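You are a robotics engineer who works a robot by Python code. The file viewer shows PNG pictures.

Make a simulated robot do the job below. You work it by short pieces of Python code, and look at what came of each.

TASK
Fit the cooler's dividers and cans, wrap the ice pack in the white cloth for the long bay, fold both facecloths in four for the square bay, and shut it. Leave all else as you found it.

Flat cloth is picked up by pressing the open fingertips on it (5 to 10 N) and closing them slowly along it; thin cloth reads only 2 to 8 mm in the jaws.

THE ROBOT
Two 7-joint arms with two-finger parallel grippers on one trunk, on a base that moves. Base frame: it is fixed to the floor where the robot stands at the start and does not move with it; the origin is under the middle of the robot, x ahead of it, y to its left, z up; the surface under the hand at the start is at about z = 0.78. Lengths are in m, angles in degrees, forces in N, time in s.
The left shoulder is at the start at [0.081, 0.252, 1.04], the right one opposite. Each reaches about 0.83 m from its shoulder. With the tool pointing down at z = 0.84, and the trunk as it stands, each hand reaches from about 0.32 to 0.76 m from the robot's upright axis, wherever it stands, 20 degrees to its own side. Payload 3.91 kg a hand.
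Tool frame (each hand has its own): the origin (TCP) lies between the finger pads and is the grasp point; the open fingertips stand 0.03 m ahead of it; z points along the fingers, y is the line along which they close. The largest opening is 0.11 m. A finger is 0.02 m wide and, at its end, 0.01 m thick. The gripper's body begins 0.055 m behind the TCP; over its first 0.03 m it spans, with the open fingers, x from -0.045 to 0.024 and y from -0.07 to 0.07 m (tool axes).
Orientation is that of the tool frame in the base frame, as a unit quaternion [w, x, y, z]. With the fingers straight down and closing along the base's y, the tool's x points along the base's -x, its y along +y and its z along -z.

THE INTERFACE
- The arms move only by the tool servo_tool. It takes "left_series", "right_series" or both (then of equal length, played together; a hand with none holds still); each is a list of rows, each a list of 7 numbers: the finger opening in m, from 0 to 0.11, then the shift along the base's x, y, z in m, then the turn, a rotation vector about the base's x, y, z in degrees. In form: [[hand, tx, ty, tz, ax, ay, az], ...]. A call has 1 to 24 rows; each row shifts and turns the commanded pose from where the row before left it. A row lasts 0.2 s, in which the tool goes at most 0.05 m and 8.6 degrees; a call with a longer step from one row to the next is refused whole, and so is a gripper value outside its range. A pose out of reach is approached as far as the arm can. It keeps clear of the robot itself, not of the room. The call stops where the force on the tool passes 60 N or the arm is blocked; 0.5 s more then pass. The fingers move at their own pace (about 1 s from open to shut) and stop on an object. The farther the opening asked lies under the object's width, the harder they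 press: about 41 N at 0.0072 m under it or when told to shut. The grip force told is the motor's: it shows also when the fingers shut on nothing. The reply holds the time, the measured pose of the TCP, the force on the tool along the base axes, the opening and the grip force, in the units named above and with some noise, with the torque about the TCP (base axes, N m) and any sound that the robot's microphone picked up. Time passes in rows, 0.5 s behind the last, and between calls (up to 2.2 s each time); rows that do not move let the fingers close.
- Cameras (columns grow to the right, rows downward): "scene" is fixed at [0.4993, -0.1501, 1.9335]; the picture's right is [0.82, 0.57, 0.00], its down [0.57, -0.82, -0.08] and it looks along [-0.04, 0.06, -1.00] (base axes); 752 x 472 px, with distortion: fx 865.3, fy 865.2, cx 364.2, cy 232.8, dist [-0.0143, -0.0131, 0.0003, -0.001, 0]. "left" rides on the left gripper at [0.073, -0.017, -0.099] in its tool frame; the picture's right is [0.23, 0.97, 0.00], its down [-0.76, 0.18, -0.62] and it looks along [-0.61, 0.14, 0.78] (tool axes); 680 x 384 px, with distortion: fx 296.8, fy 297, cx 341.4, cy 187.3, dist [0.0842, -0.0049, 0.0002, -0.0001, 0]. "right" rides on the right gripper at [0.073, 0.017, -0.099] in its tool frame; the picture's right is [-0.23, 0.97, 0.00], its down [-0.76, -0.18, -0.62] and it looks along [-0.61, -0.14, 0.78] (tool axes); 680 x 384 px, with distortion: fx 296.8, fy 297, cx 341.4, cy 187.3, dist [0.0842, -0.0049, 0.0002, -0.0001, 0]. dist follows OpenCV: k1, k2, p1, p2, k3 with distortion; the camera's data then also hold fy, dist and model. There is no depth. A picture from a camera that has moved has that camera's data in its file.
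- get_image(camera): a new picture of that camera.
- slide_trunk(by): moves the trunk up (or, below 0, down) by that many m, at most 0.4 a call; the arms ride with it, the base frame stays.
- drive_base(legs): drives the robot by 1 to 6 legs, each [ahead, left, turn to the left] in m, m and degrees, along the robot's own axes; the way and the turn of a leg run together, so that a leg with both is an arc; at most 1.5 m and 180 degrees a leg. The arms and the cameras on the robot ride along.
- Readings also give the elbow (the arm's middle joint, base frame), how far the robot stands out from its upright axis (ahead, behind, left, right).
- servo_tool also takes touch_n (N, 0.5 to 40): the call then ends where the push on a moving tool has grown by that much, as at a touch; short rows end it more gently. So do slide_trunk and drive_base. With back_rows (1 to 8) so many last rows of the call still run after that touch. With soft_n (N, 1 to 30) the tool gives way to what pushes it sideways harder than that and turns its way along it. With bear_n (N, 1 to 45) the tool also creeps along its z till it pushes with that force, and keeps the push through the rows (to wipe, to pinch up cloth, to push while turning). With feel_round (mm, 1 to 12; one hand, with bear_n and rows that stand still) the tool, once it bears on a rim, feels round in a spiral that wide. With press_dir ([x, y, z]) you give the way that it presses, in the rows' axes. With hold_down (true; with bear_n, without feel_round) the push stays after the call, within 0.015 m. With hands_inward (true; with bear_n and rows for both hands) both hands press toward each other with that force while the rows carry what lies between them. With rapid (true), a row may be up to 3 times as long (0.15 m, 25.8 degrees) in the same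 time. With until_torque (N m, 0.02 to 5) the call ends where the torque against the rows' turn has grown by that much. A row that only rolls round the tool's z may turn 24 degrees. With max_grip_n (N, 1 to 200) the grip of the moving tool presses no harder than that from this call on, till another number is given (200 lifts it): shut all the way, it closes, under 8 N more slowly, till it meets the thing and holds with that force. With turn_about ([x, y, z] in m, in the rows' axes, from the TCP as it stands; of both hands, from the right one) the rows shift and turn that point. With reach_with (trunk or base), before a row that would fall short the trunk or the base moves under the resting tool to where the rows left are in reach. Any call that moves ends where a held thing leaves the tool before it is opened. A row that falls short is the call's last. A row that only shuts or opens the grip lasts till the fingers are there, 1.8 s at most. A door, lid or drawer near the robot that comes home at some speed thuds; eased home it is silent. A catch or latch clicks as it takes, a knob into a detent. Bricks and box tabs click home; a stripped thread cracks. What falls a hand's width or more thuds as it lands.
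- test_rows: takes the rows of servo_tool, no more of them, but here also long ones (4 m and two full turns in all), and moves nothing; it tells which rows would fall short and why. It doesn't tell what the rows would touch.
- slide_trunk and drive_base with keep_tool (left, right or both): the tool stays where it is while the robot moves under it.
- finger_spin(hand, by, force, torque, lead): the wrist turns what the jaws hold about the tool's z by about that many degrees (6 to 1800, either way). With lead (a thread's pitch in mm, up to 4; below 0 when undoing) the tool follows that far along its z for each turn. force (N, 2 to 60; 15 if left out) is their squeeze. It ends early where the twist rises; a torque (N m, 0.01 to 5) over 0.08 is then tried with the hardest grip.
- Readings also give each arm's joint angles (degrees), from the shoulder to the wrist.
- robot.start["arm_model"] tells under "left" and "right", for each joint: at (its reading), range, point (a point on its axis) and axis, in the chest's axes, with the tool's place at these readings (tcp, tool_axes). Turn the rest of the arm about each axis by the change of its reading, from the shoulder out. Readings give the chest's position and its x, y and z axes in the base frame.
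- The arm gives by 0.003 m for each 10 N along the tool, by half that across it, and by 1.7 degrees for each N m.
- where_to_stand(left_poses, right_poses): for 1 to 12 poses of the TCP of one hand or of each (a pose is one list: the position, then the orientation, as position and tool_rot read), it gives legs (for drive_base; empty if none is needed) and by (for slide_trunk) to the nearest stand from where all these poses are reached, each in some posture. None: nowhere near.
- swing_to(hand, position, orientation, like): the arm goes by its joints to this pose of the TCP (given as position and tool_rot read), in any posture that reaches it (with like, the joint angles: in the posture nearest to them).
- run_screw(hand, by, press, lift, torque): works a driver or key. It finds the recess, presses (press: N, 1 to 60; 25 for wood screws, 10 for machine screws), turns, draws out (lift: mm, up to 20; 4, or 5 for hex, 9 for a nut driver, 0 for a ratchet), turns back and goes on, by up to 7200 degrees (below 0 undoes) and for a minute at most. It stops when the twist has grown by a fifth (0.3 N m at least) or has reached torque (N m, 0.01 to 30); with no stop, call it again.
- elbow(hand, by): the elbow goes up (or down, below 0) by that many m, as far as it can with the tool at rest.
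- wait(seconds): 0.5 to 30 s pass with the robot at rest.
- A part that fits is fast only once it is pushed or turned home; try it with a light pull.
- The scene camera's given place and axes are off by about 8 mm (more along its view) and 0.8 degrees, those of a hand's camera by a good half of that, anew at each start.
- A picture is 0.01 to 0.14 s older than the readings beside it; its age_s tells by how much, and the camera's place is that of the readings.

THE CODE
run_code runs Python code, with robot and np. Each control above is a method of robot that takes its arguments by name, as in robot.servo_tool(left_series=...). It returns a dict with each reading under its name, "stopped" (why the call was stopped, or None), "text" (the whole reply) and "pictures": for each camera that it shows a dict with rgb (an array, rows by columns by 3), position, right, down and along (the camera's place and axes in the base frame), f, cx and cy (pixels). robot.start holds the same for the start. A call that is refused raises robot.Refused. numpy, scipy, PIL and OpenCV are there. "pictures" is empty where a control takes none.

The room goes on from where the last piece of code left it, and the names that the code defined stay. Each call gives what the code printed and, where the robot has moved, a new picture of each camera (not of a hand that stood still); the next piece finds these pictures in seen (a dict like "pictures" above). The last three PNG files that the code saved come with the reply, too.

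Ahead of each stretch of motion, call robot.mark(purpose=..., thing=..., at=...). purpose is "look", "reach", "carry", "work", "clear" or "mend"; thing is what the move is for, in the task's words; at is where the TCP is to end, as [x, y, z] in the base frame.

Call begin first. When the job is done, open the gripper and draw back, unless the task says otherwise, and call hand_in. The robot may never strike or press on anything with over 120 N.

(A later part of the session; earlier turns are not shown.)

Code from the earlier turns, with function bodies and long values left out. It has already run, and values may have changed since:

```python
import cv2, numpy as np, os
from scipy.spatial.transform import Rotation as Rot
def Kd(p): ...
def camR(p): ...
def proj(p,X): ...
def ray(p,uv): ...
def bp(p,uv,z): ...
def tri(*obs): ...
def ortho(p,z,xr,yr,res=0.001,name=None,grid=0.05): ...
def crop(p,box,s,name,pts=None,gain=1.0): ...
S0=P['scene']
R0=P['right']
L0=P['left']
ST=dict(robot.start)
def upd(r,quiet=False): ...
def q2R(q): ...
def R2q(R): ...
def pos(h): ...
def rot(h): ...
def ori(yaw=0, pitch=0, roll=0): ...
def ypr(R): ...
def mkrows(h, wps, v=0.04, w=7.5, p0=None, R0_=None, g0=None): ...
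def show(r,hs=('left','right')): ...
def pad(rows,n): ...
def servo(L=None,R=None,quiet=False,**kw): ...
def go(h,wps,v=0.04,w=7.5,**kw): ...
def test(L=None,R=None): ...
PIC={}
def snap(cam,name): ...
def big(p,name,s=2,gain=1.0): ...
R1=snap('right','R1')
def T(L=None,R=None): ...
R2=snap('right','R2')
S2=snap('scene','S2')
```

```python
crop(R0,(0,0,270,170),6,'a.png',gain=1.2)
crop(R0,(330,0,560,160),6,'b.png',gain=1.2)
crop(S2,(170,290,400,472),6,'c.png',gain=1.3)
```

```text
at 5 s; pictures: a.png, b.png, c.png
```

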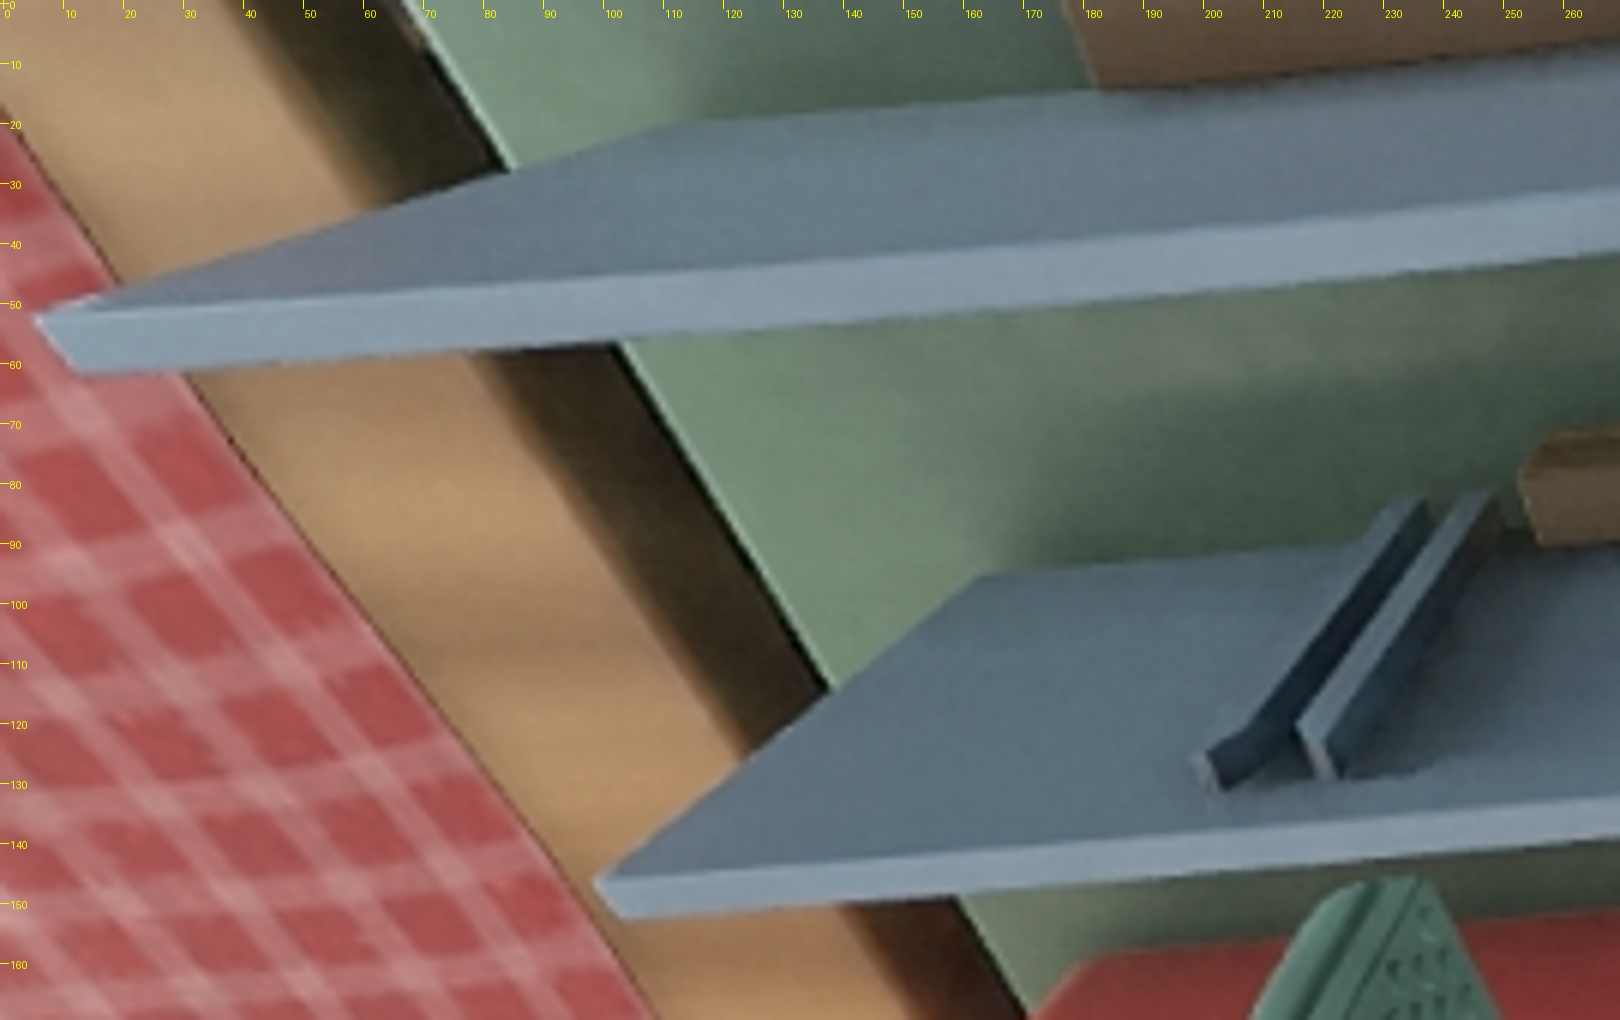

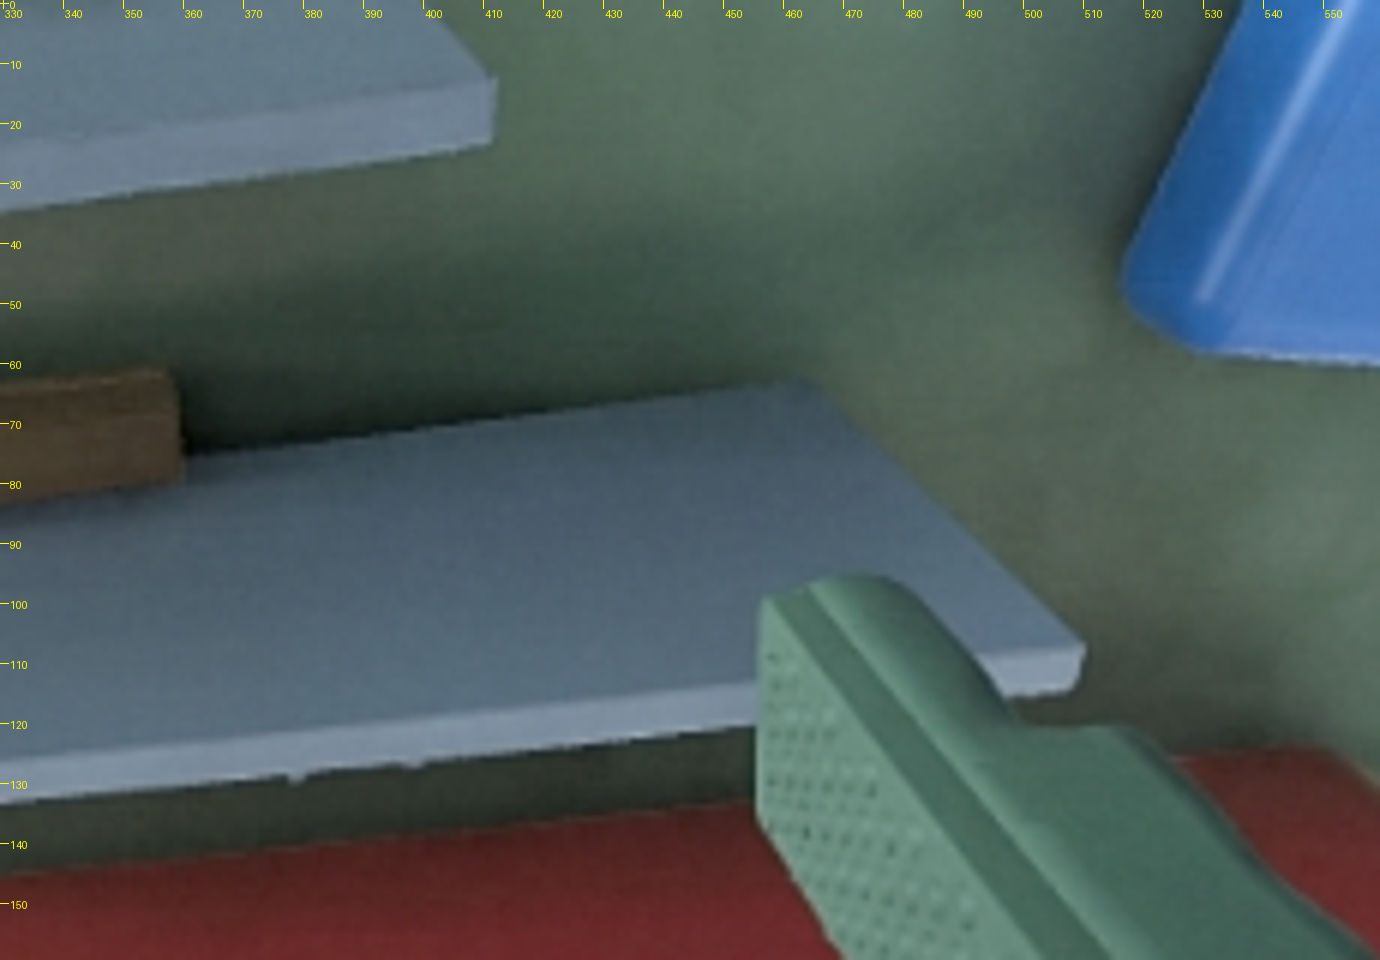

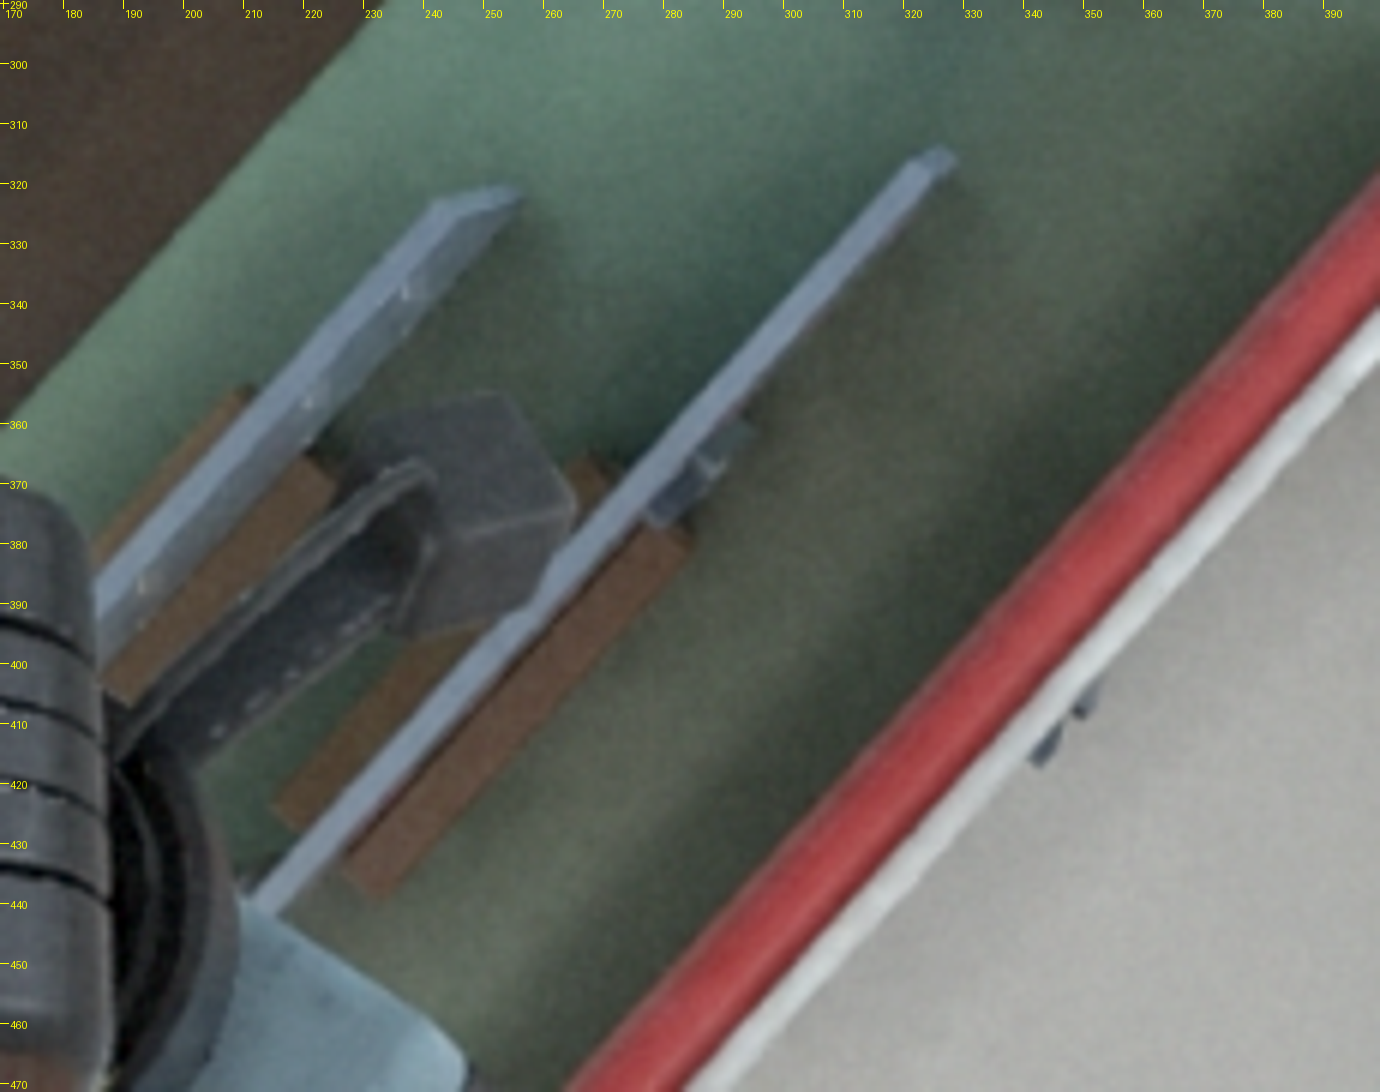

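```python
from scipy.optimize import least_squares
def toolpose(p,h):
    # tool pose from the told camera pose
    s=-1 if h=='left' else 1
    return None
st=robot.start
TP={'R0':(np.array(st['right_position']),q2R(st['right_tool_rot'])),'L0':(np.array(st['left_position']),q2R(st['left_tool_rot']))}
# camera mounts in tool frame (told)
MNT={}
for h,p,k in(('right',R0,'R0'),('left',L0,'L0')):
    t,R=TP[k]; MNT[h]=(R.inv().apply(p['position']-t), camR(p)@R.as_matrix())
    print(h,MNT[h])
def toolof(p,h):
    c,M=MNT[h]; R=Rot.from_matrix(M.T@camR(p)).inv(); return p['position']-R.apply(c),R
print(toolof(R2,'right')[0],ypr(toolof(R2,'right')[1]))
for h,p,k in(('right',R0,'R0'),('left',L0,'L0')):
    t,R=TP[k]
    pts=[(sx*0.01,sy*0.055,0.03) for sy in(1,-1) for sx in (1,-1)]
    uv=proj(p,t+R.apply(pts)); print(h,np.round(uv,1).tolist())
    crop(p,(170,70,530,230),4.2,h+'.png',pts=uv,gain=1.3)
```

```text
right (array([ 0.07396004,  0.01788961, -0.09866501]), array([[-2.26772779e-01,  9.73947624e-01,  3.64079970e-04],
       [-7.61991622e-01, -1.77188359e-01, -6.22874830e-01],
       [-6.06582950e-01, -1.41528482e-01,  7.82321426e-01]]))
left (array([ 0.07363802, -0.01695077, -0.09950966]), array([[ 2.27023809e-01,  9.73889126e-01,  4.00820954e-04],
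       [-7.62246128e-01,  1.77943736e-01, -6.22347867e-01],
       [-6.06169144e-01,  1.40982259e-01,  7.82740680e-01]]))
[ 0.46416756 -0.37035221  1.11010604] [-87.7  16.4  14.6]
right [[455.6, 101.7], [455.0, 140.5], [228.1, 150.2], [245.4, 181.3]]
left [[452.9, 148.7], [435.7, 179.8], [225.8, 99.9], [226.5, 138.8]]
at 5 s; pictures: right.png, left.png
```

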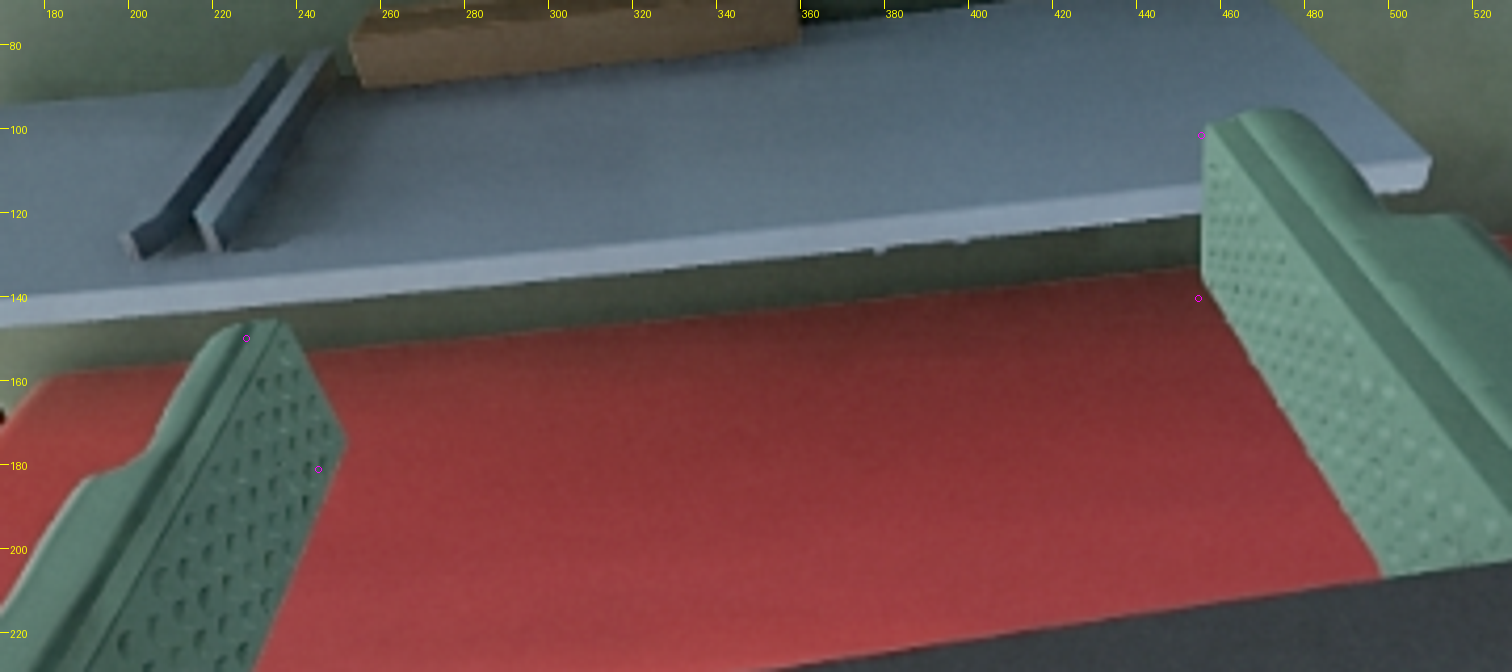

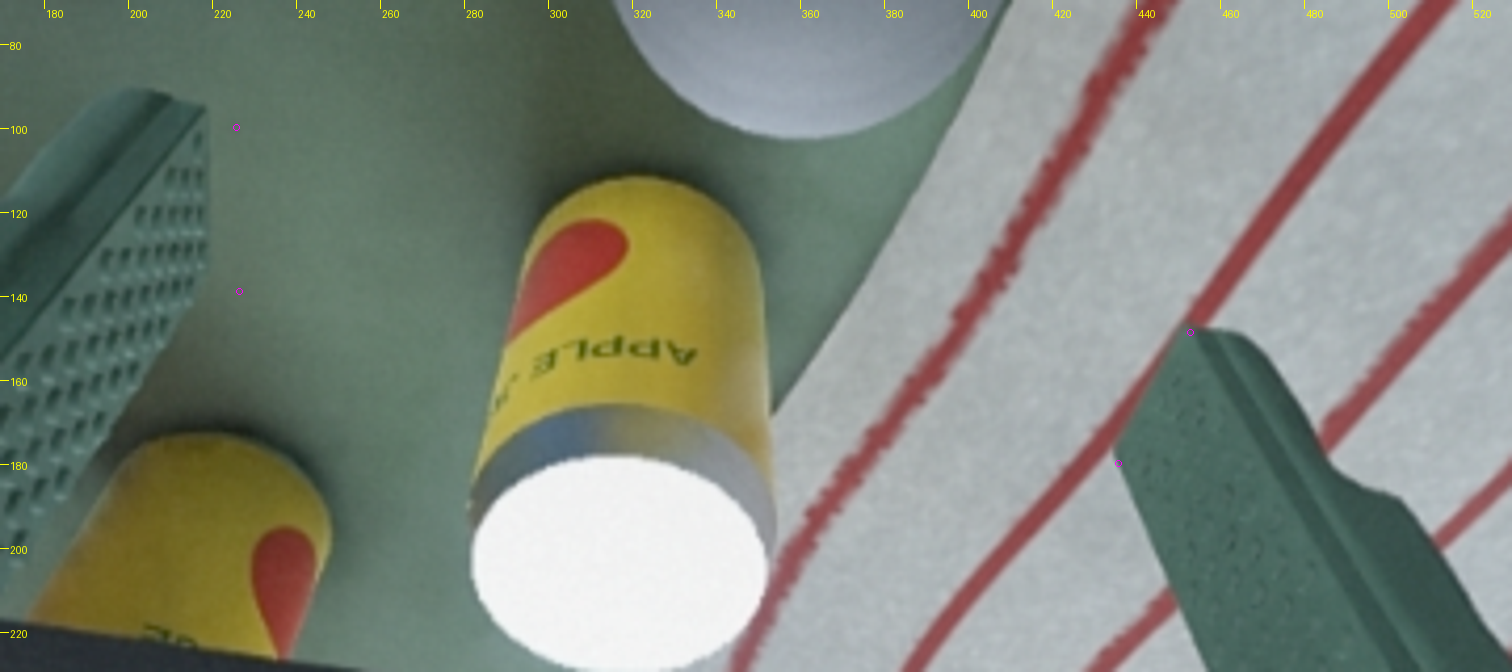

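```python
PIC.update(dict(S0=S0,R0=R0,L0=L0))
Mr=np.array([[-0.2269,0.9739,0],[-0.7621,-0.1776,-0.6226],[-0.6064,-0.1413,0.7825]]);u,s,vt=np.linalg.svd(Mr);Mr=u@vt
Ml=Mr*np.array([[-1,1,-1],[1,-1,1],[1,-1,1]])
MNT={'right':(np.array([0.0734,0.0172,-0.0991]),Mr),'left':(np.array([0.0734,-0.0172,-0.0991]),Ml)}
def corr(p,c,e=None):
    # c: 6 (shift in cam axes, rotvec rad in cam axes); e: 6 world pose error
    R=camR(p); q=dict(p)
    posn=p['position']+c[:3]@R
    R2_=Rot.from_rotvec(c[3:]).as_matrix().T@R
    if e is not None:
        posn=posn+e[:3]; R2_=R2_@Rot.from_rotvec(e[3:]).as_matrix().T
    q['position']=posn; q['right'],q['down'],q['along']=R2_
    return q
def toolcam(h):
    c,M=MNT[h]; q=dict(R0 if h=='right' else L0); q['position']=c; q['right'],q['down'],q['along']=M; return q
TIPS={'right':[(456.5,99),(456,135.5),(236,146),(252,174.5)],'left':[(451.5,146),(435,177.5),(218.5,94.5),(219,131)]}
def rz(a): return Rot.from_euler('z',a).as_matrix()
PAR=dict(cx=(0.55,1),cy=(-0.50,1),ca=(-0.1,1),zr=(0.92,1),zf=(0.79,1),W=(0.38,1),D=(0.30,1),
  hz=(0.02,1),hu=(0.225,1),hv0=(0.003,1),hv1=(0.21,1),gu=(0.21,1),gv=(0.22,1),gz=(0.07,1),gs=(0.008,0.003),gb=(0.005,0.002),gd=(0.006,0.002),
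  lx=(0.45,1),ly=(-0.33,1),la=(-0.1,1),LL=(0.3,1),dz=(0.87,1),th=(0.005,0.002),sx=(0.38,1),sy=(-0.36,1),sa=(-0.1,1),SL=(0.22,1),zt=(0.78,0.006),
  lt=(0,0.01),stl=(0,0.01),p1=(0.04,1),pp=(0.07,1),pu=(0.26,1))
def C(P,u,v,z): return np.array([P['cx'],P['cy'],0])+rz(P['ca'])@np.array([u,v,0])+np.array([0,0,z])
def DV(P,k,s,t,top):
    x,y,a,L,tl=(P['lx'],P['ly'],P['la'],P['LL'],P['lt']) if k=='l' else (P['sx'],P['sy'],P['sa'],P['SL'],P['stl'])
    return np.array([x,y,P['dz'] if top else P['zt']])+rz(a)@np.array([t*P['th']/2-(0 if top else tl*0.09),s*L/2,0])
MOD={
 'NR':lambda P:C(P,0,0,P['zr']),'FR':lambda P:C(P,P['D'],0,P['zr']),'NL':lambda P:C(P,0,P['W'],P['zr']),'FLf':lambda P:C(P,P['D'],P['W'],P['zf']),
 'hNR':lambda P:C(P,P['hu'],P['hv0'],P['zf']+P['hz']),'hFR':lambda P:C(P,P['D'],P['hv0'],P['zf']+P['hz']),'hNL':lambda P:C(P,P['hu'],P['hv1'],P['zf']+P['hz']),'hFL':lambda P:C(P,P['D'],P['hv1'],P['zf']+P['hz']),
 'hNLb':lambda P:C(P,P['hu'],P['hv1'],P['zf']),'hNRb':lambda P:C(P,P['hu'],P['hv0'],P['zf']),
 'rnT':lambda P:C(P,P['gu']-P['gs'],P['gd'],P['zf']+P['gz']),'rfT':lambda P:C(P,P['gu']+P['gs'],P['gd'],P['zf']+P['gz']),
 'rnB':lambda P:C(P,P['gu']-P['gb'],P['gd'],P['zf']),'rfB':lambda P:C(P,P['gu']+P['gb'],P['gd'],P['zf']),
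 'brT':lambda P:C(P,P['D']-P['gd'],P['gv']-P['gs'],P['zf']+P['gz']),'blT':lambda P:C(P,P['D']-P['gd'],P['gv']+P['gs'],P['zf']+P['gz']),
 'brB':lambda P:C(P,P['D']-P['gd'],P['gv']-P['gb'],P['zf']),'blB':lambda P:C(P,P['D']-P['gd'],P['gv']+P['gb'],P['zf']),
 'frT':lambda P:C(P,P['gd']*1.5,P['gv']-P['gs'],P['zf']+P['gz']),'flT':lambda P:C(P,P['gd']*1.5,P['gv']+P['gs'],P['zf']+P['gz']),
}
for i in range(3): MOD[f'h{i}']=(lambda P,i=i:C(P,P['pu'],P['p1']+i*P['pp'],P['zf']+P['hz']))
for k in 'ls':
  for s,sn in((1,'L'),(-1,'R')):
    for t,tn in((-1,'n'),(1,'f')):
      for top,bn in((1,'T'),(0,'B')):
        MOD[k+sn+tn+bn]=(lambda P,k=k,s=s,t=t,top=top:DV(P,k,s,t,top))
OBS=[('R0','sRnT',5.3,52.5),('R0','sRfT',12.8,62.3),('R0','lRnT',98.3,146.5),('R0','lRfT',103.7,152.8),('R0','lRnB',162.5,95.5),('R0','sRnB',109.5,20.3,2),
('R0','sLnT',412.3,12.3),('R0','sLfT',411.7,23.3),('R0','lLnT',510.7,107.3),('R0','lLfT',508.8,114.7),('R0','lLnB',464.8,62.3,1.5),
('R2','sRnT',220.7,131.2),('R2','sRfT',225,130.3),('R2','lRnT',272.5,113.8),('R2','lRfT',277.2,113.2),('R2','sRfB',219.2,82,3),
('R2','NR',353.2,123.2),('R2','hNR',474.5,44.5),('R2','hFR',516.4,36.1),('R2','FR',563.3,75.4,1.5),('R2','rnT',489.5,74.9,1.2),('R2','rfT',498.5,72.6,1.2),('R2','rnB',457.4,44.5,1.5),('R2','rfB',464.8,42.4,1.5),
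('R1','hNR',252.3,93.5),('R1','hFR',264,117.4),('R1','hNL',365.6,76.5),('R1','hFL',366.4,102.4),('R1','hNLb',364.4,70.4),('R1','hNRb',252.8,86.8,1.2),('R1','FR',260.5,157.4,1.2),
('R1','rnT',244.5,115.8,1.2),('R1','rfT',247.6,120.8,1.2),('R1','rnB',246.6,80.4,1.2),('R1','rfB',249.3,85.1,1.2),('R1','brT',373.5,127.6),('R1','blT',380.3,126.6),('R1','brB',368.5,94.3,1.2),('R1','blB',373.9,93.9,1.2),
('R1','h0',277,102.4),('R1','h1',312.4,97.3),('R1','h2',347.8,91.8),('R1','NR',163.3,10.8),('R1','FLf',444,85.8,1.5),
('S1','sLnT',241.5,322.8,1),('S1','lLnT',321.5,316.2,1),('S1','lLfT',325,319.5,1),('S1','sLfB',256,322,1.2),('S1','flT',350,408.2,1),('S1','frT',342.8,415.8,1),('S1','NL',432.5,312.5),
('R1','lid',256.3,166),('R2','lid',572.3,84.5),
('S1','wc_fr',675.5,267.5),('R1','wc_fr',610.5,6.8,1.5),
('S1','can2',528.3,159.8),('S1','can1',460,109.3),
]
FREE={'lid':np.array([0.9,-0.55,0.95]),'wc_fr':np.array([0.81,0.12,0.78])}
OBS=[o for o in OBS if o[1] in MOD or o[1] in FREE]
ONTABLE={'wc_fr':0.002}
def hand_of(n): return {'S':'scene','R':'right','L':'left'}[n[0]]
def solve(verbose=True):
    global SOL,CAL,VE,FP
    pk=list(PAR); views=sorted({o[0] for o in OBS if o[0][0]!='S'}); fk=list(FREE)
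    def unpack(x):
        P=dict(zip(pk,x[:len(pk)])); i=len(pk)
        cal={h:x[i+6*j:i+6*j+6] for j,h in enumerate(('scene','right','left'))}; i+=18
        ve={v:x[i+6*j:i+6*j+6] for j,v in enumerate(views)}; i+=6*len(views)
        fp={k:x[i+3*j:i+3*j+3] for j,k in enumerate(fk)}
        return P,cal,ve,fp
    def res(x,det=False):
        P,cal,ve,fp=unpack(x); r=[]
        cams={n:corr(PIC[n],cal[hand_of(n)],ve.get(n)) for n in {o[0] for o in OBS}}
        X={k:(MOD[k](P) if k in MOD else fp[k]) for k in {o[1] for o in OBS}}
        for n in sorted(cams):
            oo=[o for o in OBS if o[0]==n]
            e=proj(cams[n],[X[o[1]] for o in oo])-np.array([o[2:4] for o in oo])
            r+=list((e/np.array([[o[4] if len(o)>4 else 0.7] for o in oo])).ravel())
            if det: print(n,[(o[1],np.round(a,1).tolist()) for o,a in zip(oo,e) if np.abs(a).max()>1.0],'rms',np.sqrt((e**2).mean()).round(2))
        for h in('right','left'):
            e=proj(corr(toolcam(h),cal[h]),[(sx*0.01,sy*0.055,0.03) for sy in(1,-1) for sx in (1,-1)])-np.array(TIPS[h])
            r+=list(e.ravel()/1.5); r+=list(cal[h][:3]/0.003)+list(cal[h][3:]/np.radians(0.35))
            if det: print(h,'tips',np.round(e,1).tolist())
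        r+=list(cal['scene'][:3]/np.array([.007,.007,.015]))+list(cal['scene'][3:]/np.radians(0.6))
        for v in views: r+=list(ve[v][:3]/VS.get(v,0.0012))+list(ve[v][3:]/np.radians(0.15))
        r+=[(P[k]-PAR[k][0])/PAR[k][1] for k in pk]
        r+=[(fp[k][2]-P['zt']-dz)/0.001 for k,dz in ONTABLE.items()]
        return np.array(r)
    x0=np.r_[[PAR[k][0] for k in pk],np.zeros(18+6*len(views)),np.concatenate([FREE[k] for k in fk])]
    s=least_squares(res,x0,x_scale=0.01,loss='soft_l1',f_scale=2)
    SOL,CAL,VE,FP=unpack(s.x)
    if verbose:
        res(s.x,True)
        cov=np.linalg.pinv(s.jac.T@s.jac); sd=np.sqrt(np.diag(cov))
        print(', '.join(f'{k}={SOL[k]:.4f}({sd[i]*1000:.1f})' for i,k in enumerate(pk)))
        for h in CAL: print(h,np.round(CAL[h][:3]*1000,1),np.round(np.degrees(CAL[h][3:]),2))
        for v in VE: print(v,np.round(VE[v][:3]*1000,1),np.round(np.degrees(VE[v][3:]),2))
        print({k:np.round(v,4).tolist() for k,v in FP.items()})
VS={}
solve()
def cam(n): return corr(PIC[n],CAL[hand_of(n)],VE.get(n))
```

```text
R0 [] rms 0.27
R1 [('FLf', [-0.0, -1.4])] rms 0.35
R2 [('sRfB', [-0.3, 2.1]), ('FR', [-0.2, 1.2])] rms 0.54
S1 [] rms 0.3
right tips [[-0.2, -1.1], [-0.2, 0.3], [0.3, -0.1], [0.6, 1.8]]
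left tips [[0.3, -0.8], [-0.8, -0.3], [-0.1, -0.9], [0.7, 3.0]]
cx=0.5205(2.1), cy=-0.5140(3.3), ca=-0.1202(6.0), zr=0.9214(4.1), zf=0.8031(5.9), W=0.3952(4.3), D=0.2944(4.2), hz=0.0162(1.5), hu=0.2245(3.5), hv0=0.0080(1.1), hv1=0.2292(2.8), gu=0.2126(3.3), gv=0.2414(3.0), gz=0.0866(1.8), gs=0.0066(0.5), gb=0.0058(0.9), gd=0.0041(0.8), lx=0.4511(1.3), ly=-0.3516(1.4), la=-0.1158(5.1), LL=0.3015(3.3), dz=0.8782(2.7), th=0.0054(0.3), sx=0.3812(1.1), sy=-0.3844(1.5), sa=-0.1136(5.1), SL=0.2428(2.8), zt=0.7773(3.8), lt=0.0010(6.7), stl=0.0028(7.8), p1=0.0471(1.7), pp=0.0727(1.4), pu=0.2564(4.0)
scene [-1.   0.1 13.6] [-0.24 -0.34 -0.63]
right [-1.   1.9 -5.1] [-0.11 -0.28  0.1 ]
left [1.9 1.4 3. ] [-0.06  0.09 -0.22]
R0 [ 0.  -0.8  0.2] [-0.08 -0.01  0.02]
R1 [-0.2  0.   0. ] [ 0.06 -0.01 -0.07]
R2 [ 0.2  0.8 -0.1] [ 0.05 -0.03 -0.01]
{'lid': [0.8336, -0.5671, 0.9241], 'wc_fr': [0.8044, 0.1176, 0.7792]}
at 5 s; pictures: none, as the robot has not moved
```

```python
AM=robot.start['arm_model']
def fk(h,q):
    m=AM[h]; R=np.eye(3); t=np.zeros(3); pts=[]
    for i in range(7):
        a=np.array(m['axis'][i]); a=a/np.linalg.norm(a); p=np.array(m['point'][i])
        pts.append(R@p+t)
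        Ri=Rot.from_rotvec(a*np.radians(q[i]-m['at'][i])).as_matrix()
        t=R@(p-Ri@p)+t; R=R@Ri
    return R@np.array(m['tcp'])+t, R@np.array(m['tool_axes']).T, np.array(pts)
def chest(base=None):
    c=np.array(ST['chest position']); A=np.array(ST['chest axes']).T
    if base is not None:
        b=ST['robot x, y, heading']; Rb=rz(np.radians(base[2]-b[2]))
        c=Rb@(c-np.array([b[0],b[1],0]))+np.array([base[0],base[1],0]); A=Rb@A
    return c,A
def ik(h,p,R,q0=None,base=None,ch=None,mg=2):
    c,A=ch if ch is not None else chest(base); q0=np.array(ST[h+'_joint angles'] if q0 is None else q0,float)
    pc=A.T@(np.array(p)-c); Rc=A.T@R.as_matrix(); rg=np.array(AM[h]['range'])
    def f(q):
        t,M,_=fk(h,q); return np.r_[(t-pc)*1000,Rot.from_matrix(M@Rc.T).as_rotvec(degrees=True)*3,(q-q0)*0.003]
    s=least_squares(f,np.clip(q0,rg[:,0]+mg+.1,rg[:,1]-mg-.1),bounds=(rg[:,0]+mg,rg[:,1]-mg),max_nfev=60)
    r=f(s.x); return np.round(s.x,1),round(float(np.linalg.norm(r[:3])),1),round(float(np.linalg.norm(r[3:6])/3),1),np.round(A@fk(h,s.x)[2][3]+c,3)
c,A=chest(); t,M,_=fk('right',ST['right_joint angles']); print(A@t+c,pos('right'))
P_=SOL
cans=[bp(cam('S1'),uv,0.878) for uv in[(460,109.3),(528.3,159.8),(547.5,263.3)]]; print(cans)
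poses=[((0.451,-0.352,0.865),ori(-96.6)),(C(P_,0.147,0.2414,1.03),ori(-6.8)),((0.381,-0.384,0.865),ori(-96.6)),((0.381,-0.384,1.03),ori(-96.6)),(C(P_,0.2126,0.12,1.03),ori(-96.8)),(C(P_,0.2126,0.12,0.89),ori(-96.8)),
 (C(P_,0.256,0.047,1.03),ori(-6.8)),(C(P_,0.256,0.047,0.89),ori(-6.8)),(C(P_,0.256,0.192,1.03),ori(-6.8))]+[((c_[0],c_[1],0.87),ori(20)) for c_ in cans]
r=robot.where_to_stand(right_poses=[[float(a) for a in p]+R2q(R) for p,R in poses]); print(r['text'])
r=robot.where_to_stand(right_poses=[[float(a) for a in p]+R2q(R) for p,R in poses[:9]]); print(r['text'])
for b in[(0.12,-0.08,-6.8),(0.14,-0.06,0),(0.13,-0.08,5)]:
    print(b)
    for p,R in poses: print('  ',np.round(p,3),ypr(R)[0],ik('right',p,R,base=b))
```

```text
[ 0.46534557 -0.37044047  1.10964967] [ 0.4657 -0.3704  1.1098]
[array([0.45551346, 0.10068286, 0.878     ]), array([0.55882235, 0.09822393, 0.878     ]), array([0.6495324 , 0.00847525, 0.878     ])]
legs: [[0.225, 0.0, 0.0], [0.0, 0.0, 60.0]]
by: 0.2
legs: [[0.3, 0.075, 0.0], [0.0, 0.0, 30.0]]
by: 0.1
(0.12, -0.08, -6.8)
   [ 0.451 -0.352  0.865] -96.6 (array([133.2,  60.1, -97.2, 139.1,  94. , -87.1, 168.4]), 0.0, 0.0, array([ 0.327, -0.634,  1.068]))
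   [ 0.695 -0.292  1.03 ] -6.8 (array([ 139. ,   22.3,  -83.3,   70.8,   99.8, -106.4,   50.8]), 0.0, 0.0, array([ 0.464, -0.474,  1.128]))
   [ 0.381 -0.384  0.865] -96.6 (array([  92.7,   66.5,  -52.4,  142. ,   98.2, -106.6,  163.6]), 23.4, 8.4, array([ 0.277, -0.65 ,  0.976]))
   [ 0.381 -0.384  1.03 ] -96.6 (array([ 161.2,   68.5,  -87.3,  139.2,  128.4, -103.1,  165.4]), 0.0, 0.0, array([ 0.252, -0.651,  1.132]))
   [ 0.746 -0.42   1.03 ] -96.8 (array([ 140.3,   24.5,  -88.7,   48.7,   96.2, -106.2,  115.3]), 0.0, 0.0, array([ 0.458, -0.486,  1.131]))
   [ 0.746 -0.42   0.89 ] -96.8 (array([128.3,  30.4, -91.6,  61.1,  93.2, -92.7, 120.7]), 0.0, 0.0, array([ 0.453, -0.517,  1.064]))
   [ 0.78  -0.498  1.03 ] -6.8 (array([ 140. ,   12.6,  -92.1,   10.7,   91.3, -104.1,   -2. ]), 5.5, 2.0, array([ 0.482, -0.421,  1.133]))
   [ 0.78  -0.498  0.89 ] -6.8 (array([127.5,  23.6, -91. ,  33.1,  91.5, -93.4,   9.5]), 0.0, 0.0, array([ 0.473, -0.482,  1.061]))
   [ 0.798 -0.354  1.03 ] -6.8 (array([ 1.398e+02, -1.000e-01, -8.980e+01,  1.070e+01,  9.270e+01,
       -1.044e+02,  1.130e+01]), 4.4, 1.6, array([ 0.492, -0.347,  1.133]))
   [0.456 0.101 0.87 ] 20.0 (array([128.4, -21. , -90. ,  86.6,  94.3, -84.8,  80.7]), 10.2, 3.7, array([ 0.485, -0.229,  1.065]))
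   [0.559 0.098 0.87 ] 20.0 (array([127. , -21. , -90. ,  68.8,  93. , -85.6,  63. ]), 12.1, 4.4, array([ 0.486, -0.229,  1.057]))
   [0.65  0.008 0.87 ] 20.0 (array([126.3, -15.7, -90.1,  56.5,  92.6, -90.8,  45.5]), 0.0, 0.0, array([ 0.495, -0.259,  1.055]))
(0.14, -0.06, 0)
   [ 0.451 -0.352  0.865] -96.6 (array([  92.1,   72.2,  -52. ,  142. ,   95.9, -103.2,  164.5]), 14.9, 5.4, array([ 0.337, -0.622,  0.991]))
   [ 0.695 -0.292  1.03 ] -6.8 (array([ 140.6,   38.9,  -84.2,   86.5,  102.7, -107. ,   57.1]), 0.0, 0.0, array([ 0.486, -0.498,  1.124]))
   [ 0.381 -0.384  0.865] -96.6 (array([ 76.2,  90. , -40.2, 142. , 106.5, -95. , 149.4]), 42.2, 14.9, array([ 0.251, -0.645,  1.041]))
   [ 0.381 -0.384  1.03 ] -96.6 (array([ 159.7,   82.7,  -78.4,  142. ,  135.5, -113. ,  166.7]), 9.5, 2.4, array([ 0.276, -0.638,  1.087]))
   [ 0.746 -0.42   1.03 ] -96.8 (array([ 142.4,   43.5,  -89.8,   67.7,   97.9, -107.3,  122.3]), 0.0, 0.0, array([ 0.47 , -0.519,  1.124]))
   [ 0.746 -0.42   0.89 ] -96.8 (array([130.2,  48.6, -93.7,  77.5,  94. , -92.2, 125.6]), 0.0, 0.0, array([ 0.463, -0.542,  1.066]))
   [ 0.78  -0.498  1.03 ] -6.8 (array([ 141.7,   38.7,  -90.7,   44.1,   92.3, -107.6,   12.4]), 0.0, 0.0, array([ 0.486, -0.497,  1.126]))
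   [ 0.78  -0.498  0.89 ] -6.8 (array([128.9,  45.9, -92.5,  57.4,  92.4, -93.1,  18.4]), 0.0, 0.0, array([ 0.474, -0.53 ,  1.062]))
   [ 0.798 -0.354  1.03 ] -6.8 (array([ 140. ,   28. ,  -87.7,   50.2,   94.9, -106.9,   30. ]), 0.0, 0.0, array([ 0.516, -0.442,  1.128]))
   [0.456 0.101 0.87 ] 20.0 (array([129.5, -14.9, -90.7,  95.6,  95.5, -87.2,  90.3]), 0.0, 0.0, array([ 0.534, -0.198,  1.072]))
   [0.559 0.098 0.87 ] 20.0 (array([128.2, -12.7, -91.3,  79.2,  94.9, -88.6,  71.8]), 0.0, 0.0, array([ 0.539, -0.21 ,  1.065]))
   [0.65  0.008 0.87 ] 20.0 (array([126.2,   0.5, -89.9,  78.1,  92.6, -90.7,  57.6]), 0.0, 0.0, array([ 0.554, -0.285,  1.055]))
(0.13, -0.08, 5)
   [ 0.451 -0.352  0.865] -96.6 (array([  89.7,   74.8,  -49.8,  142. ,   98.1, -102.8,  167.4]), 21.0, 7.6, array([ 0.362, -0.629,  0.995]))
   [ 0.695 -0.292  1.03 ] -6.8 (array([ 140.5,   43.4,  -83.7,   89.5,  102.7, -107.9,   60.5]), 0.0, 0.0, array([ 0.5  , -0.509,  1.119]))
   [ 0.381 -0.384  0.865] -96.6 (array([ 67.4,  95.2, -34. , 142. , 109.5, -90.8, 150.2]), 49.8, 17.4, array([ 0.275, -0.655,  1.065]))
   [ 0.381 -0.384  1.03 ] -96.6 (array([ 168. ,   84.8,  -85.2,  142. ,  138.6, -113. ,  170. ]), 16.5, 4.4, array([ 0.303, -0.648,  1.084]))
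   [ 0.746 -0.42   1.03 ] -96.8 (array([ 143.5,   49.4,  -90.4,   72.4,   98.2, -107.9,  126.1]), 0.0, 0.0, array([ 0.478, -0.537,  1.121]))
   [ 0.746 -0.42   0.89 ] -96.8 (array([131.3,  54.6, -94.9,  81.8,  94.2, -92.1, 128.9]), 0.0, 0.0, array([ 0.47 , -0.558,  1.067]))
   [ 0.78  -0.498  1.03 ] -6.8 (array([ 142.8,   46.4,  -91. ,   51.9,   92.5, -108.3,   17.6]), 0.0, 0.0, array([ 0.489, -0.523,  1.122]))
   [ 0.78  -0.498  0.89 ] -6.8 (array([129.8,  53. , -93.5,  63.7,  92.7, -93. ,  22.4]), 0.0, 0.0, array([ 0.477, -0.552,  1.062]))
   [ 0.798 -0.354  1.03 ] -6.8 (array([ 140.4,   34.5,  -87.9,   56. ,   95.2, -107.4,   34.4]), 0.0, 0.0, array([ 0.525, -0.463,  1.125]))
   [0.456 0.101 0.87 ] 20.0 (array([128.8, -12.4, -90.6,  94.2,  95. , -87.9,  91.5]), 0.0, 0.0, array([ 0.54 , -0.196,  1.069]))
   [0.559 0.098 0.87 ] 20.0 (array([128.1,  -9.8, -91.5,  78.6,  94.9, -88.7,  73.2]), 0.0, 0.0, array([ 0.546, -0.21 ,  1.065]))
   [0.65  0.008 0.87 ] 20.0 (array([126.2,   4. , -90. ,  78.7,  92.5, -90.7,  59.7]), 0.0, 0.0, array([ 0.565, -0.288,  1.055]))
at 5 s; pictures: scene
```

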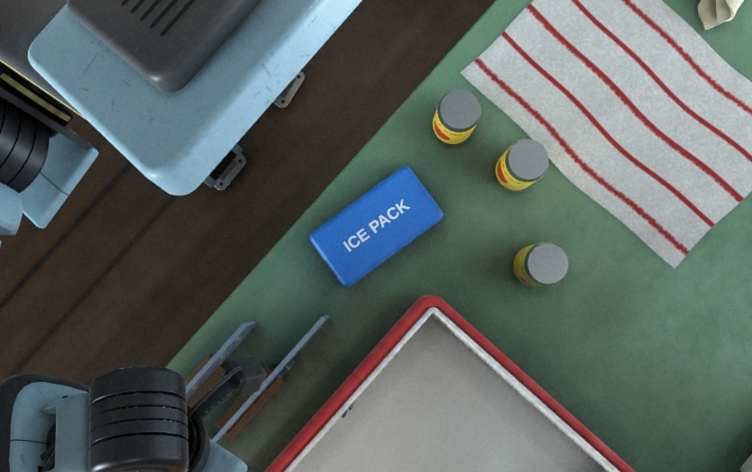

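```python
poses2=poses[:6]+[(C(P_,0.256,0.047,1.03),ori(-6.8,18)),(C(P_,0.256,0.047,0.885),ori(-6.8,18)),(C(P_,0.256,0.192,1.03),ori(-6.8,18))]+[((c_[0],c_[1],0.865),ori(30,18)) for c_ in cans]
for b in[(0.11,0.03,0),(0.115,0.03,-5),(0.10,0.02,0)]:
    print(b)
    for p,R in poses2:
        q=ik('right',p,R,base=b,q0=[140,50,-88,90,98,-100,60-0.6*ypr(R)[0]]); print('  ',np.round(p,3),ypr(R)[0],q[0].tolist(),q[1],q[2])
```

```text
(0.11, 0.03, 0)
   [ 0.451 -0.352  0.865] -96.6 [132.5, 90.4, -95.6, 137.2, 92.4, -92.3, 143.4] 0.0 0.0
   [ 0.695 -0.292  1.03 ] -6.8 [141.8, 44.0, -87.7, 76.6, 99.7, -107.6, 41.1] 0.0 0.0
   [ 0.381 -0.384  0.865] -96.6 [74.4, 113.8, -47.8, 142.0, 100.5, -74.1, 129.9] 7.4 2.7
   [ 0.381 -0.384  1.03 ] -96.6 [97.5, 100.7, -26.0, 133.7, 121.9, -113.0, 139.0] 0.0 0.0
   [ 0.746 -0.42   1.03 ] -96.8 [142.5, 39.9, -92.5, 44.1, 93.2, -107.2, 101.1] 0.0 0.0
   [ 0.746 -0.42   0.89 ] -96.8 [129.4, 47.1, -93.5, 57.4, 92.9, -92.8, 107.1] 0.0 0.0
   [ 0.78  -0.498  1.03 ] -6.8 [141.9, 46.0, -91.2, 42.2, 88.8, -89.5, 2.7] 0.0 0.0
   [ 0.78  -0.498  0.885] -6.8 [127.4, 53.2, -92.1, 55.1, 88.5, -74.3, 9.0] 0.0 0.0
   [ 0.798 -0.354  1.03 ] -6.8 [141.1, 40.4, -90.5, 58.7, 88.2, -89.9, 24.8] 0.0 0.0
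   [0.456 0.101 0.865] 30.0 [125.2, 3.5, -90.0, 122.2, 73.4, -88.8, 88.9] 0.0 0.0
   [0.559 0.098 0.865] 30.0 [125.8, 8.1, -91.1, 106.9, 75.0, -82.2, 70.1] 0.0 0.0
   [0.65  0.008 0.865] 30.0 [125.5, 21.7, -91.4, 100.9, 77.8, -77.4, 50.9] 0.0 0.0
(0.115, 0.03, -5)
   [ 0.451 -0.352  0.865] -96.6 [131.7, 81.8, -95.4, 134.5, 92.7, -91.1, 144.3] 0.0 0.0
   [ 0.695 -0.292  1.03 ] -6.8 [141.1, 36.0, -87.6, 71.3, 99.7, -106.5, 38.9] 0.0 0.0
   [ 0.381 -0.384  0.865] -96.6 [93.1, 99.2, -58.3, 142.0, 95.2, -87.6, 135.6] 3.1 1.1
   [ 0.381 -0.384  1.03 ] -96.6 [168.0, 88.7, -95.8, 133.0, 119.1, -113.0, 142.8] 10.3 3.5
   [ 0.746 -0.42   1.03 ] -96.8 [141.4, 29.3, -92.5, 34.1, 93.6, -106.4, 96.7] 0.0 0.0
   [ 0.746 -0.42   0.89 ] -96.8 [128.8, 37.7, -93.1, 50.5, 93.1, -92.7, 104.6] 0.0 0.0
   [ 0.78  -0.498  1.03 ] -6.8 [140.6, 35.5, -91.1, 32.6, 90.4, -88.4, -1.1] 0.0 0.0
   [ 0.78  -0.498  0.885] -6.8 [126.8, 43.9, -91.5, 48.6, 89.2, -74.2, 6.7] 0.0 0.0
   [ 0.798 -0.354  1.03 ] -6.8 [140.3, 31.4, -90.4, 51.7, 89.3, -88.8, 22.0] 0.0 0.0
   [0.456 0.101 0.865] 30.0 [125.5, -1.3, -90.2, 118.8, 73.6, -87.5, 85.7] 0.0 0.0
   [0.559 0.098 0.865] 30.0 [126.0, 2.1, -91.3, 102.7, 75.6, -81.0, 67.1] 0.0 0.0
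   [0.65  0.008 0.865] 30.0 [125.6, 14.7, -91.5, 96.2, 78.6, -76.6, 48.1] 0.0 0.0
(0.1, 0.02, 0)
   [ 0.451 -0.352  0.865] -96.6 [132.2, 87.4, -95.5, 136.2, 92.5, -91.9, 145.4] 0.0 0.0
   [ 0.695 -0.292  1.03 ] -6.8 [141.6, 41.6, -87.9, 73.9, 99.4, -107.2, 40.8] 0.0 0.0
   [ 0.381 -0.384  0.865] -96.6 [74.4, 109.6, -45.5, 142.0, 99.3, -77.3, 133.8] 6.8 2.5
   [ 0.381 -0.384  1.03 ] -96.6 [86.9, 97.9, -15.5, 133.5, 121.7, -113.0, 142.0] 0.0 0.0
   [ 0.746 -0.42   1.03 ] -96.8 [142.2, 36.9, -92.6, 40.2, 93.1, -106.9, 100.2] 0.0 0.0
   [ 0.746 -0.42   0.89 ] -96.8 [129.2, 44.5, -93.4, 54.6, 93.0, -92.8, 106.8] 0.0 0.0
   [ 0.78  -0.498  1.03 ] -6.8 [141.6, 43.3, -91.4, 39.1, 89.0, -89.1, 2.3] 0.0 0.0
   [ 0.78  -0.498  0.885] -6.8 [127.3, 50.9, -92.0, 52.9, 88.6, -74.3, 9.1] 0.0 0.0
   [ 0.798 -0.354  1.03 ] -6.8 [140.9, 37.7, -90.8, 55.4, 88.3, -89.5, 24.2] 0.0 0.0
   [0.456 0.101 0.865] 30.0 [125.4, 2.5, -90.2, 119.1, 73.5, -88.0, 87.0] 0.0 0.0
   [0.559 0.098 0.865] 30.0 [126.0, 6.4, -91.3, 103.4, 75.4, -81.5, 68.4] 0.0 0.0
   [0.65  0.008 0.865] 30.0 [125.6, 19.5, -91.6, 97.5, 78.2, -77.0, 49.6] 0.0 0.0
at 5 s; pictures: none, as the robot has not moved
```

```python
robot.mark(purpose='reach',thing='long divider',at=[0.556,-0.345,1.11])
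r=upd(robot.drive_base(legs=[[0.09,0.025,0]])); show(r); print(ST['robot x, y, heading'],ST['stands out'],ST['chest position'])
R3=snap('right','R3'); S3=snap('scene','S3'); L3=snap('left','L3'); big(R3,'a.png')
```

```text
t 6.9 stopped: None
  left [0.5606 0.3851 1.1889] ypr [15.1 24.8 -0.1] F [0.5, 0.0, 0.0] T [0.01, 0.06, 0.01] w 0.1101 gf 0.2 
    q [160.9, 58.3, -78.6, 100.3, 96.7, -115.1, 56.7] elb [0.326, 0.5449, 1.166]
  right [ 0.5571 -0.3451  1.1098] ypr [-87.6  16.3  14.5] F [0.3, -0.1, -0.1] T [0.02, 0.02, -0.01] w 0.09 gf 0.1 
    q [158.0, 61.0, -87.5, 108.9, 94.2, -115.9, 129.8] elb [0.3249, -0.5042, 1.1472]
[0.0905, 0.0254, 0.1] [0.53, 0.32, 0.59, 0.6] [0.1552, 0.0251, 1.0506]
at 7 s; pictures: scene, right, left, a.png
```

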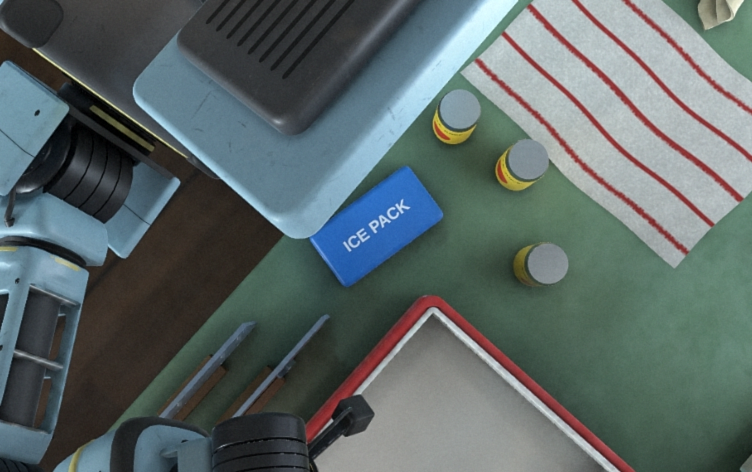

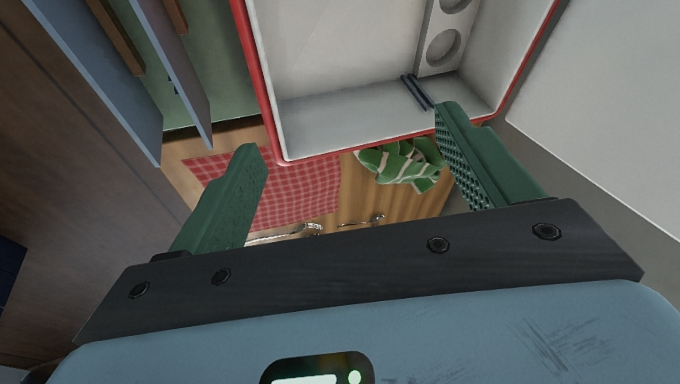

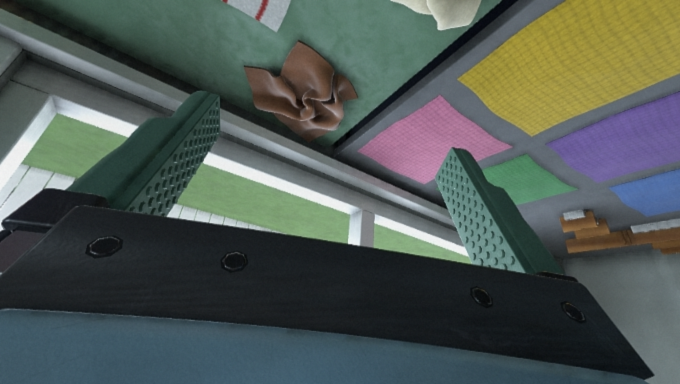

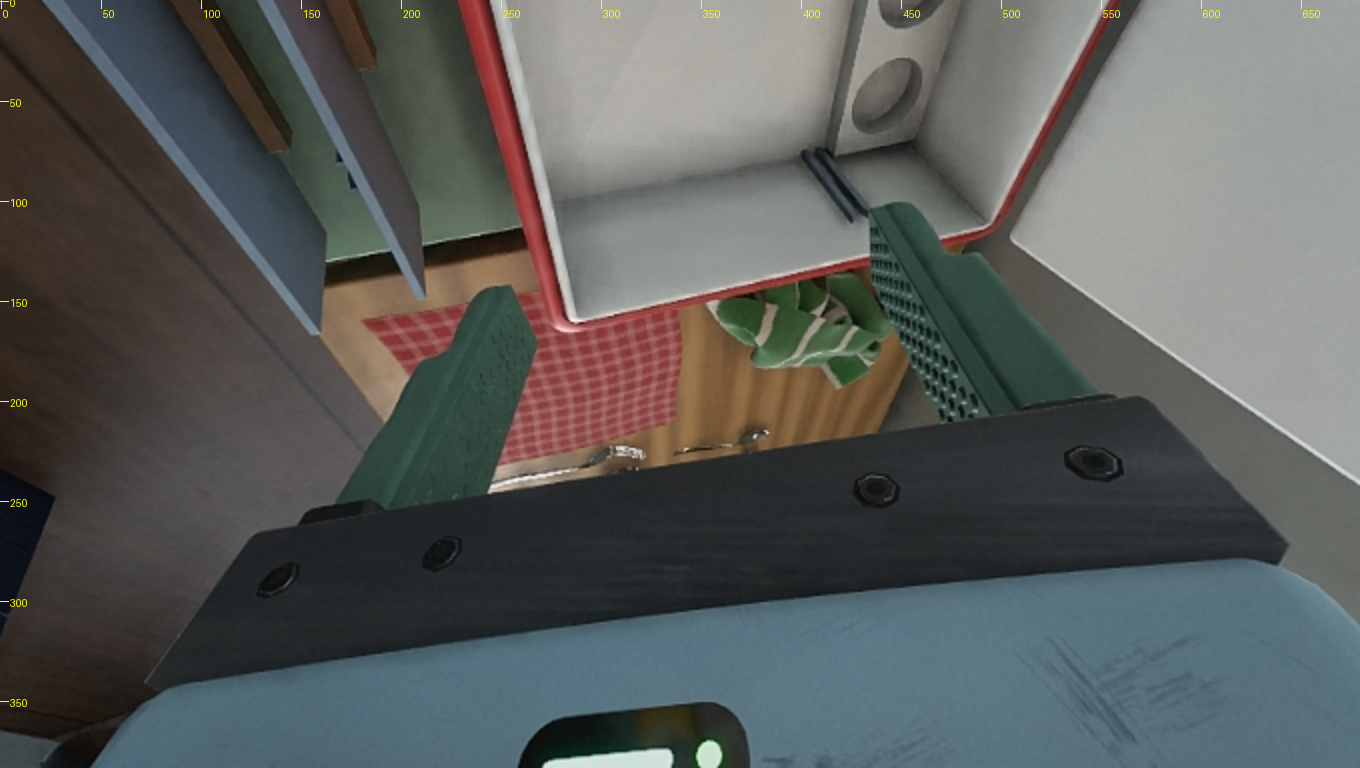

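```python
Rr=mkrows('right',[((0.451,-0.352,0.945),ori(-96.6),0.045,9)])
for p_,o_ in[((0.60,0.60,1.17),ori(75,22,-8)),((0.58,0.58,1.15),ori(75,22,-12)),((0.58,0.58,1.13),ori(75,22,-12))]:
    Lr=mkrows('left',[(p_,o_,0.11,9)]); t=T(Lr,Rr); print(t)
    if 'every' in t: break
if 'every' in t:
    robot.mark(purpose='reach',thing='long divider',at=[0.451,-0.352,0.945])
    servo(Lr,Rr)
    R4=snap('right','R4'); S4=snap('scene','S4'); L4=snap('left','L4'); big(L4,'a.png'); big(R4,'b.png')
    ortho(cam('L4'),0.78,(0.0,1.4),(0.5,2.3),0.00125,'o_l.png',grid=0.1)
```

```text
every row is in reach
t 9.2 stopped: None
  left [0.5991 0.6005 1.1702] ypr [74.9 22.  -7.9] F [0.4, 0.0, 0.1] T [0.0, 0.06, 0.02] w 0.1101 gf 0.1 
    q [165.2, 62.0, -95.1, 70.9, 75.7, -114.3, 72.4] elb [0.3099, 0.5571, 1.1592]
  right [ 0.4494 -0.3523  0.9451] ypr [-96.5  -0.2   0.3] F [0.0, 0.1, 0.1] T [-0.02, -0.01, 0.0] w 0.0447 gf 0.0 
    q [144.2, 84.7, -91.7, 131.4, 104.0, -102.4, 144.7] elb [0.228, -0.5559, 1.0601]
   left joints allow a turn about the tool's z of [240.0, -100.0]
   right joints allow a turn about the tool's z of [20.0, -310.0]
at 9 s; pictures: scene, right, left, a.png, b.png, o_l.png
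```

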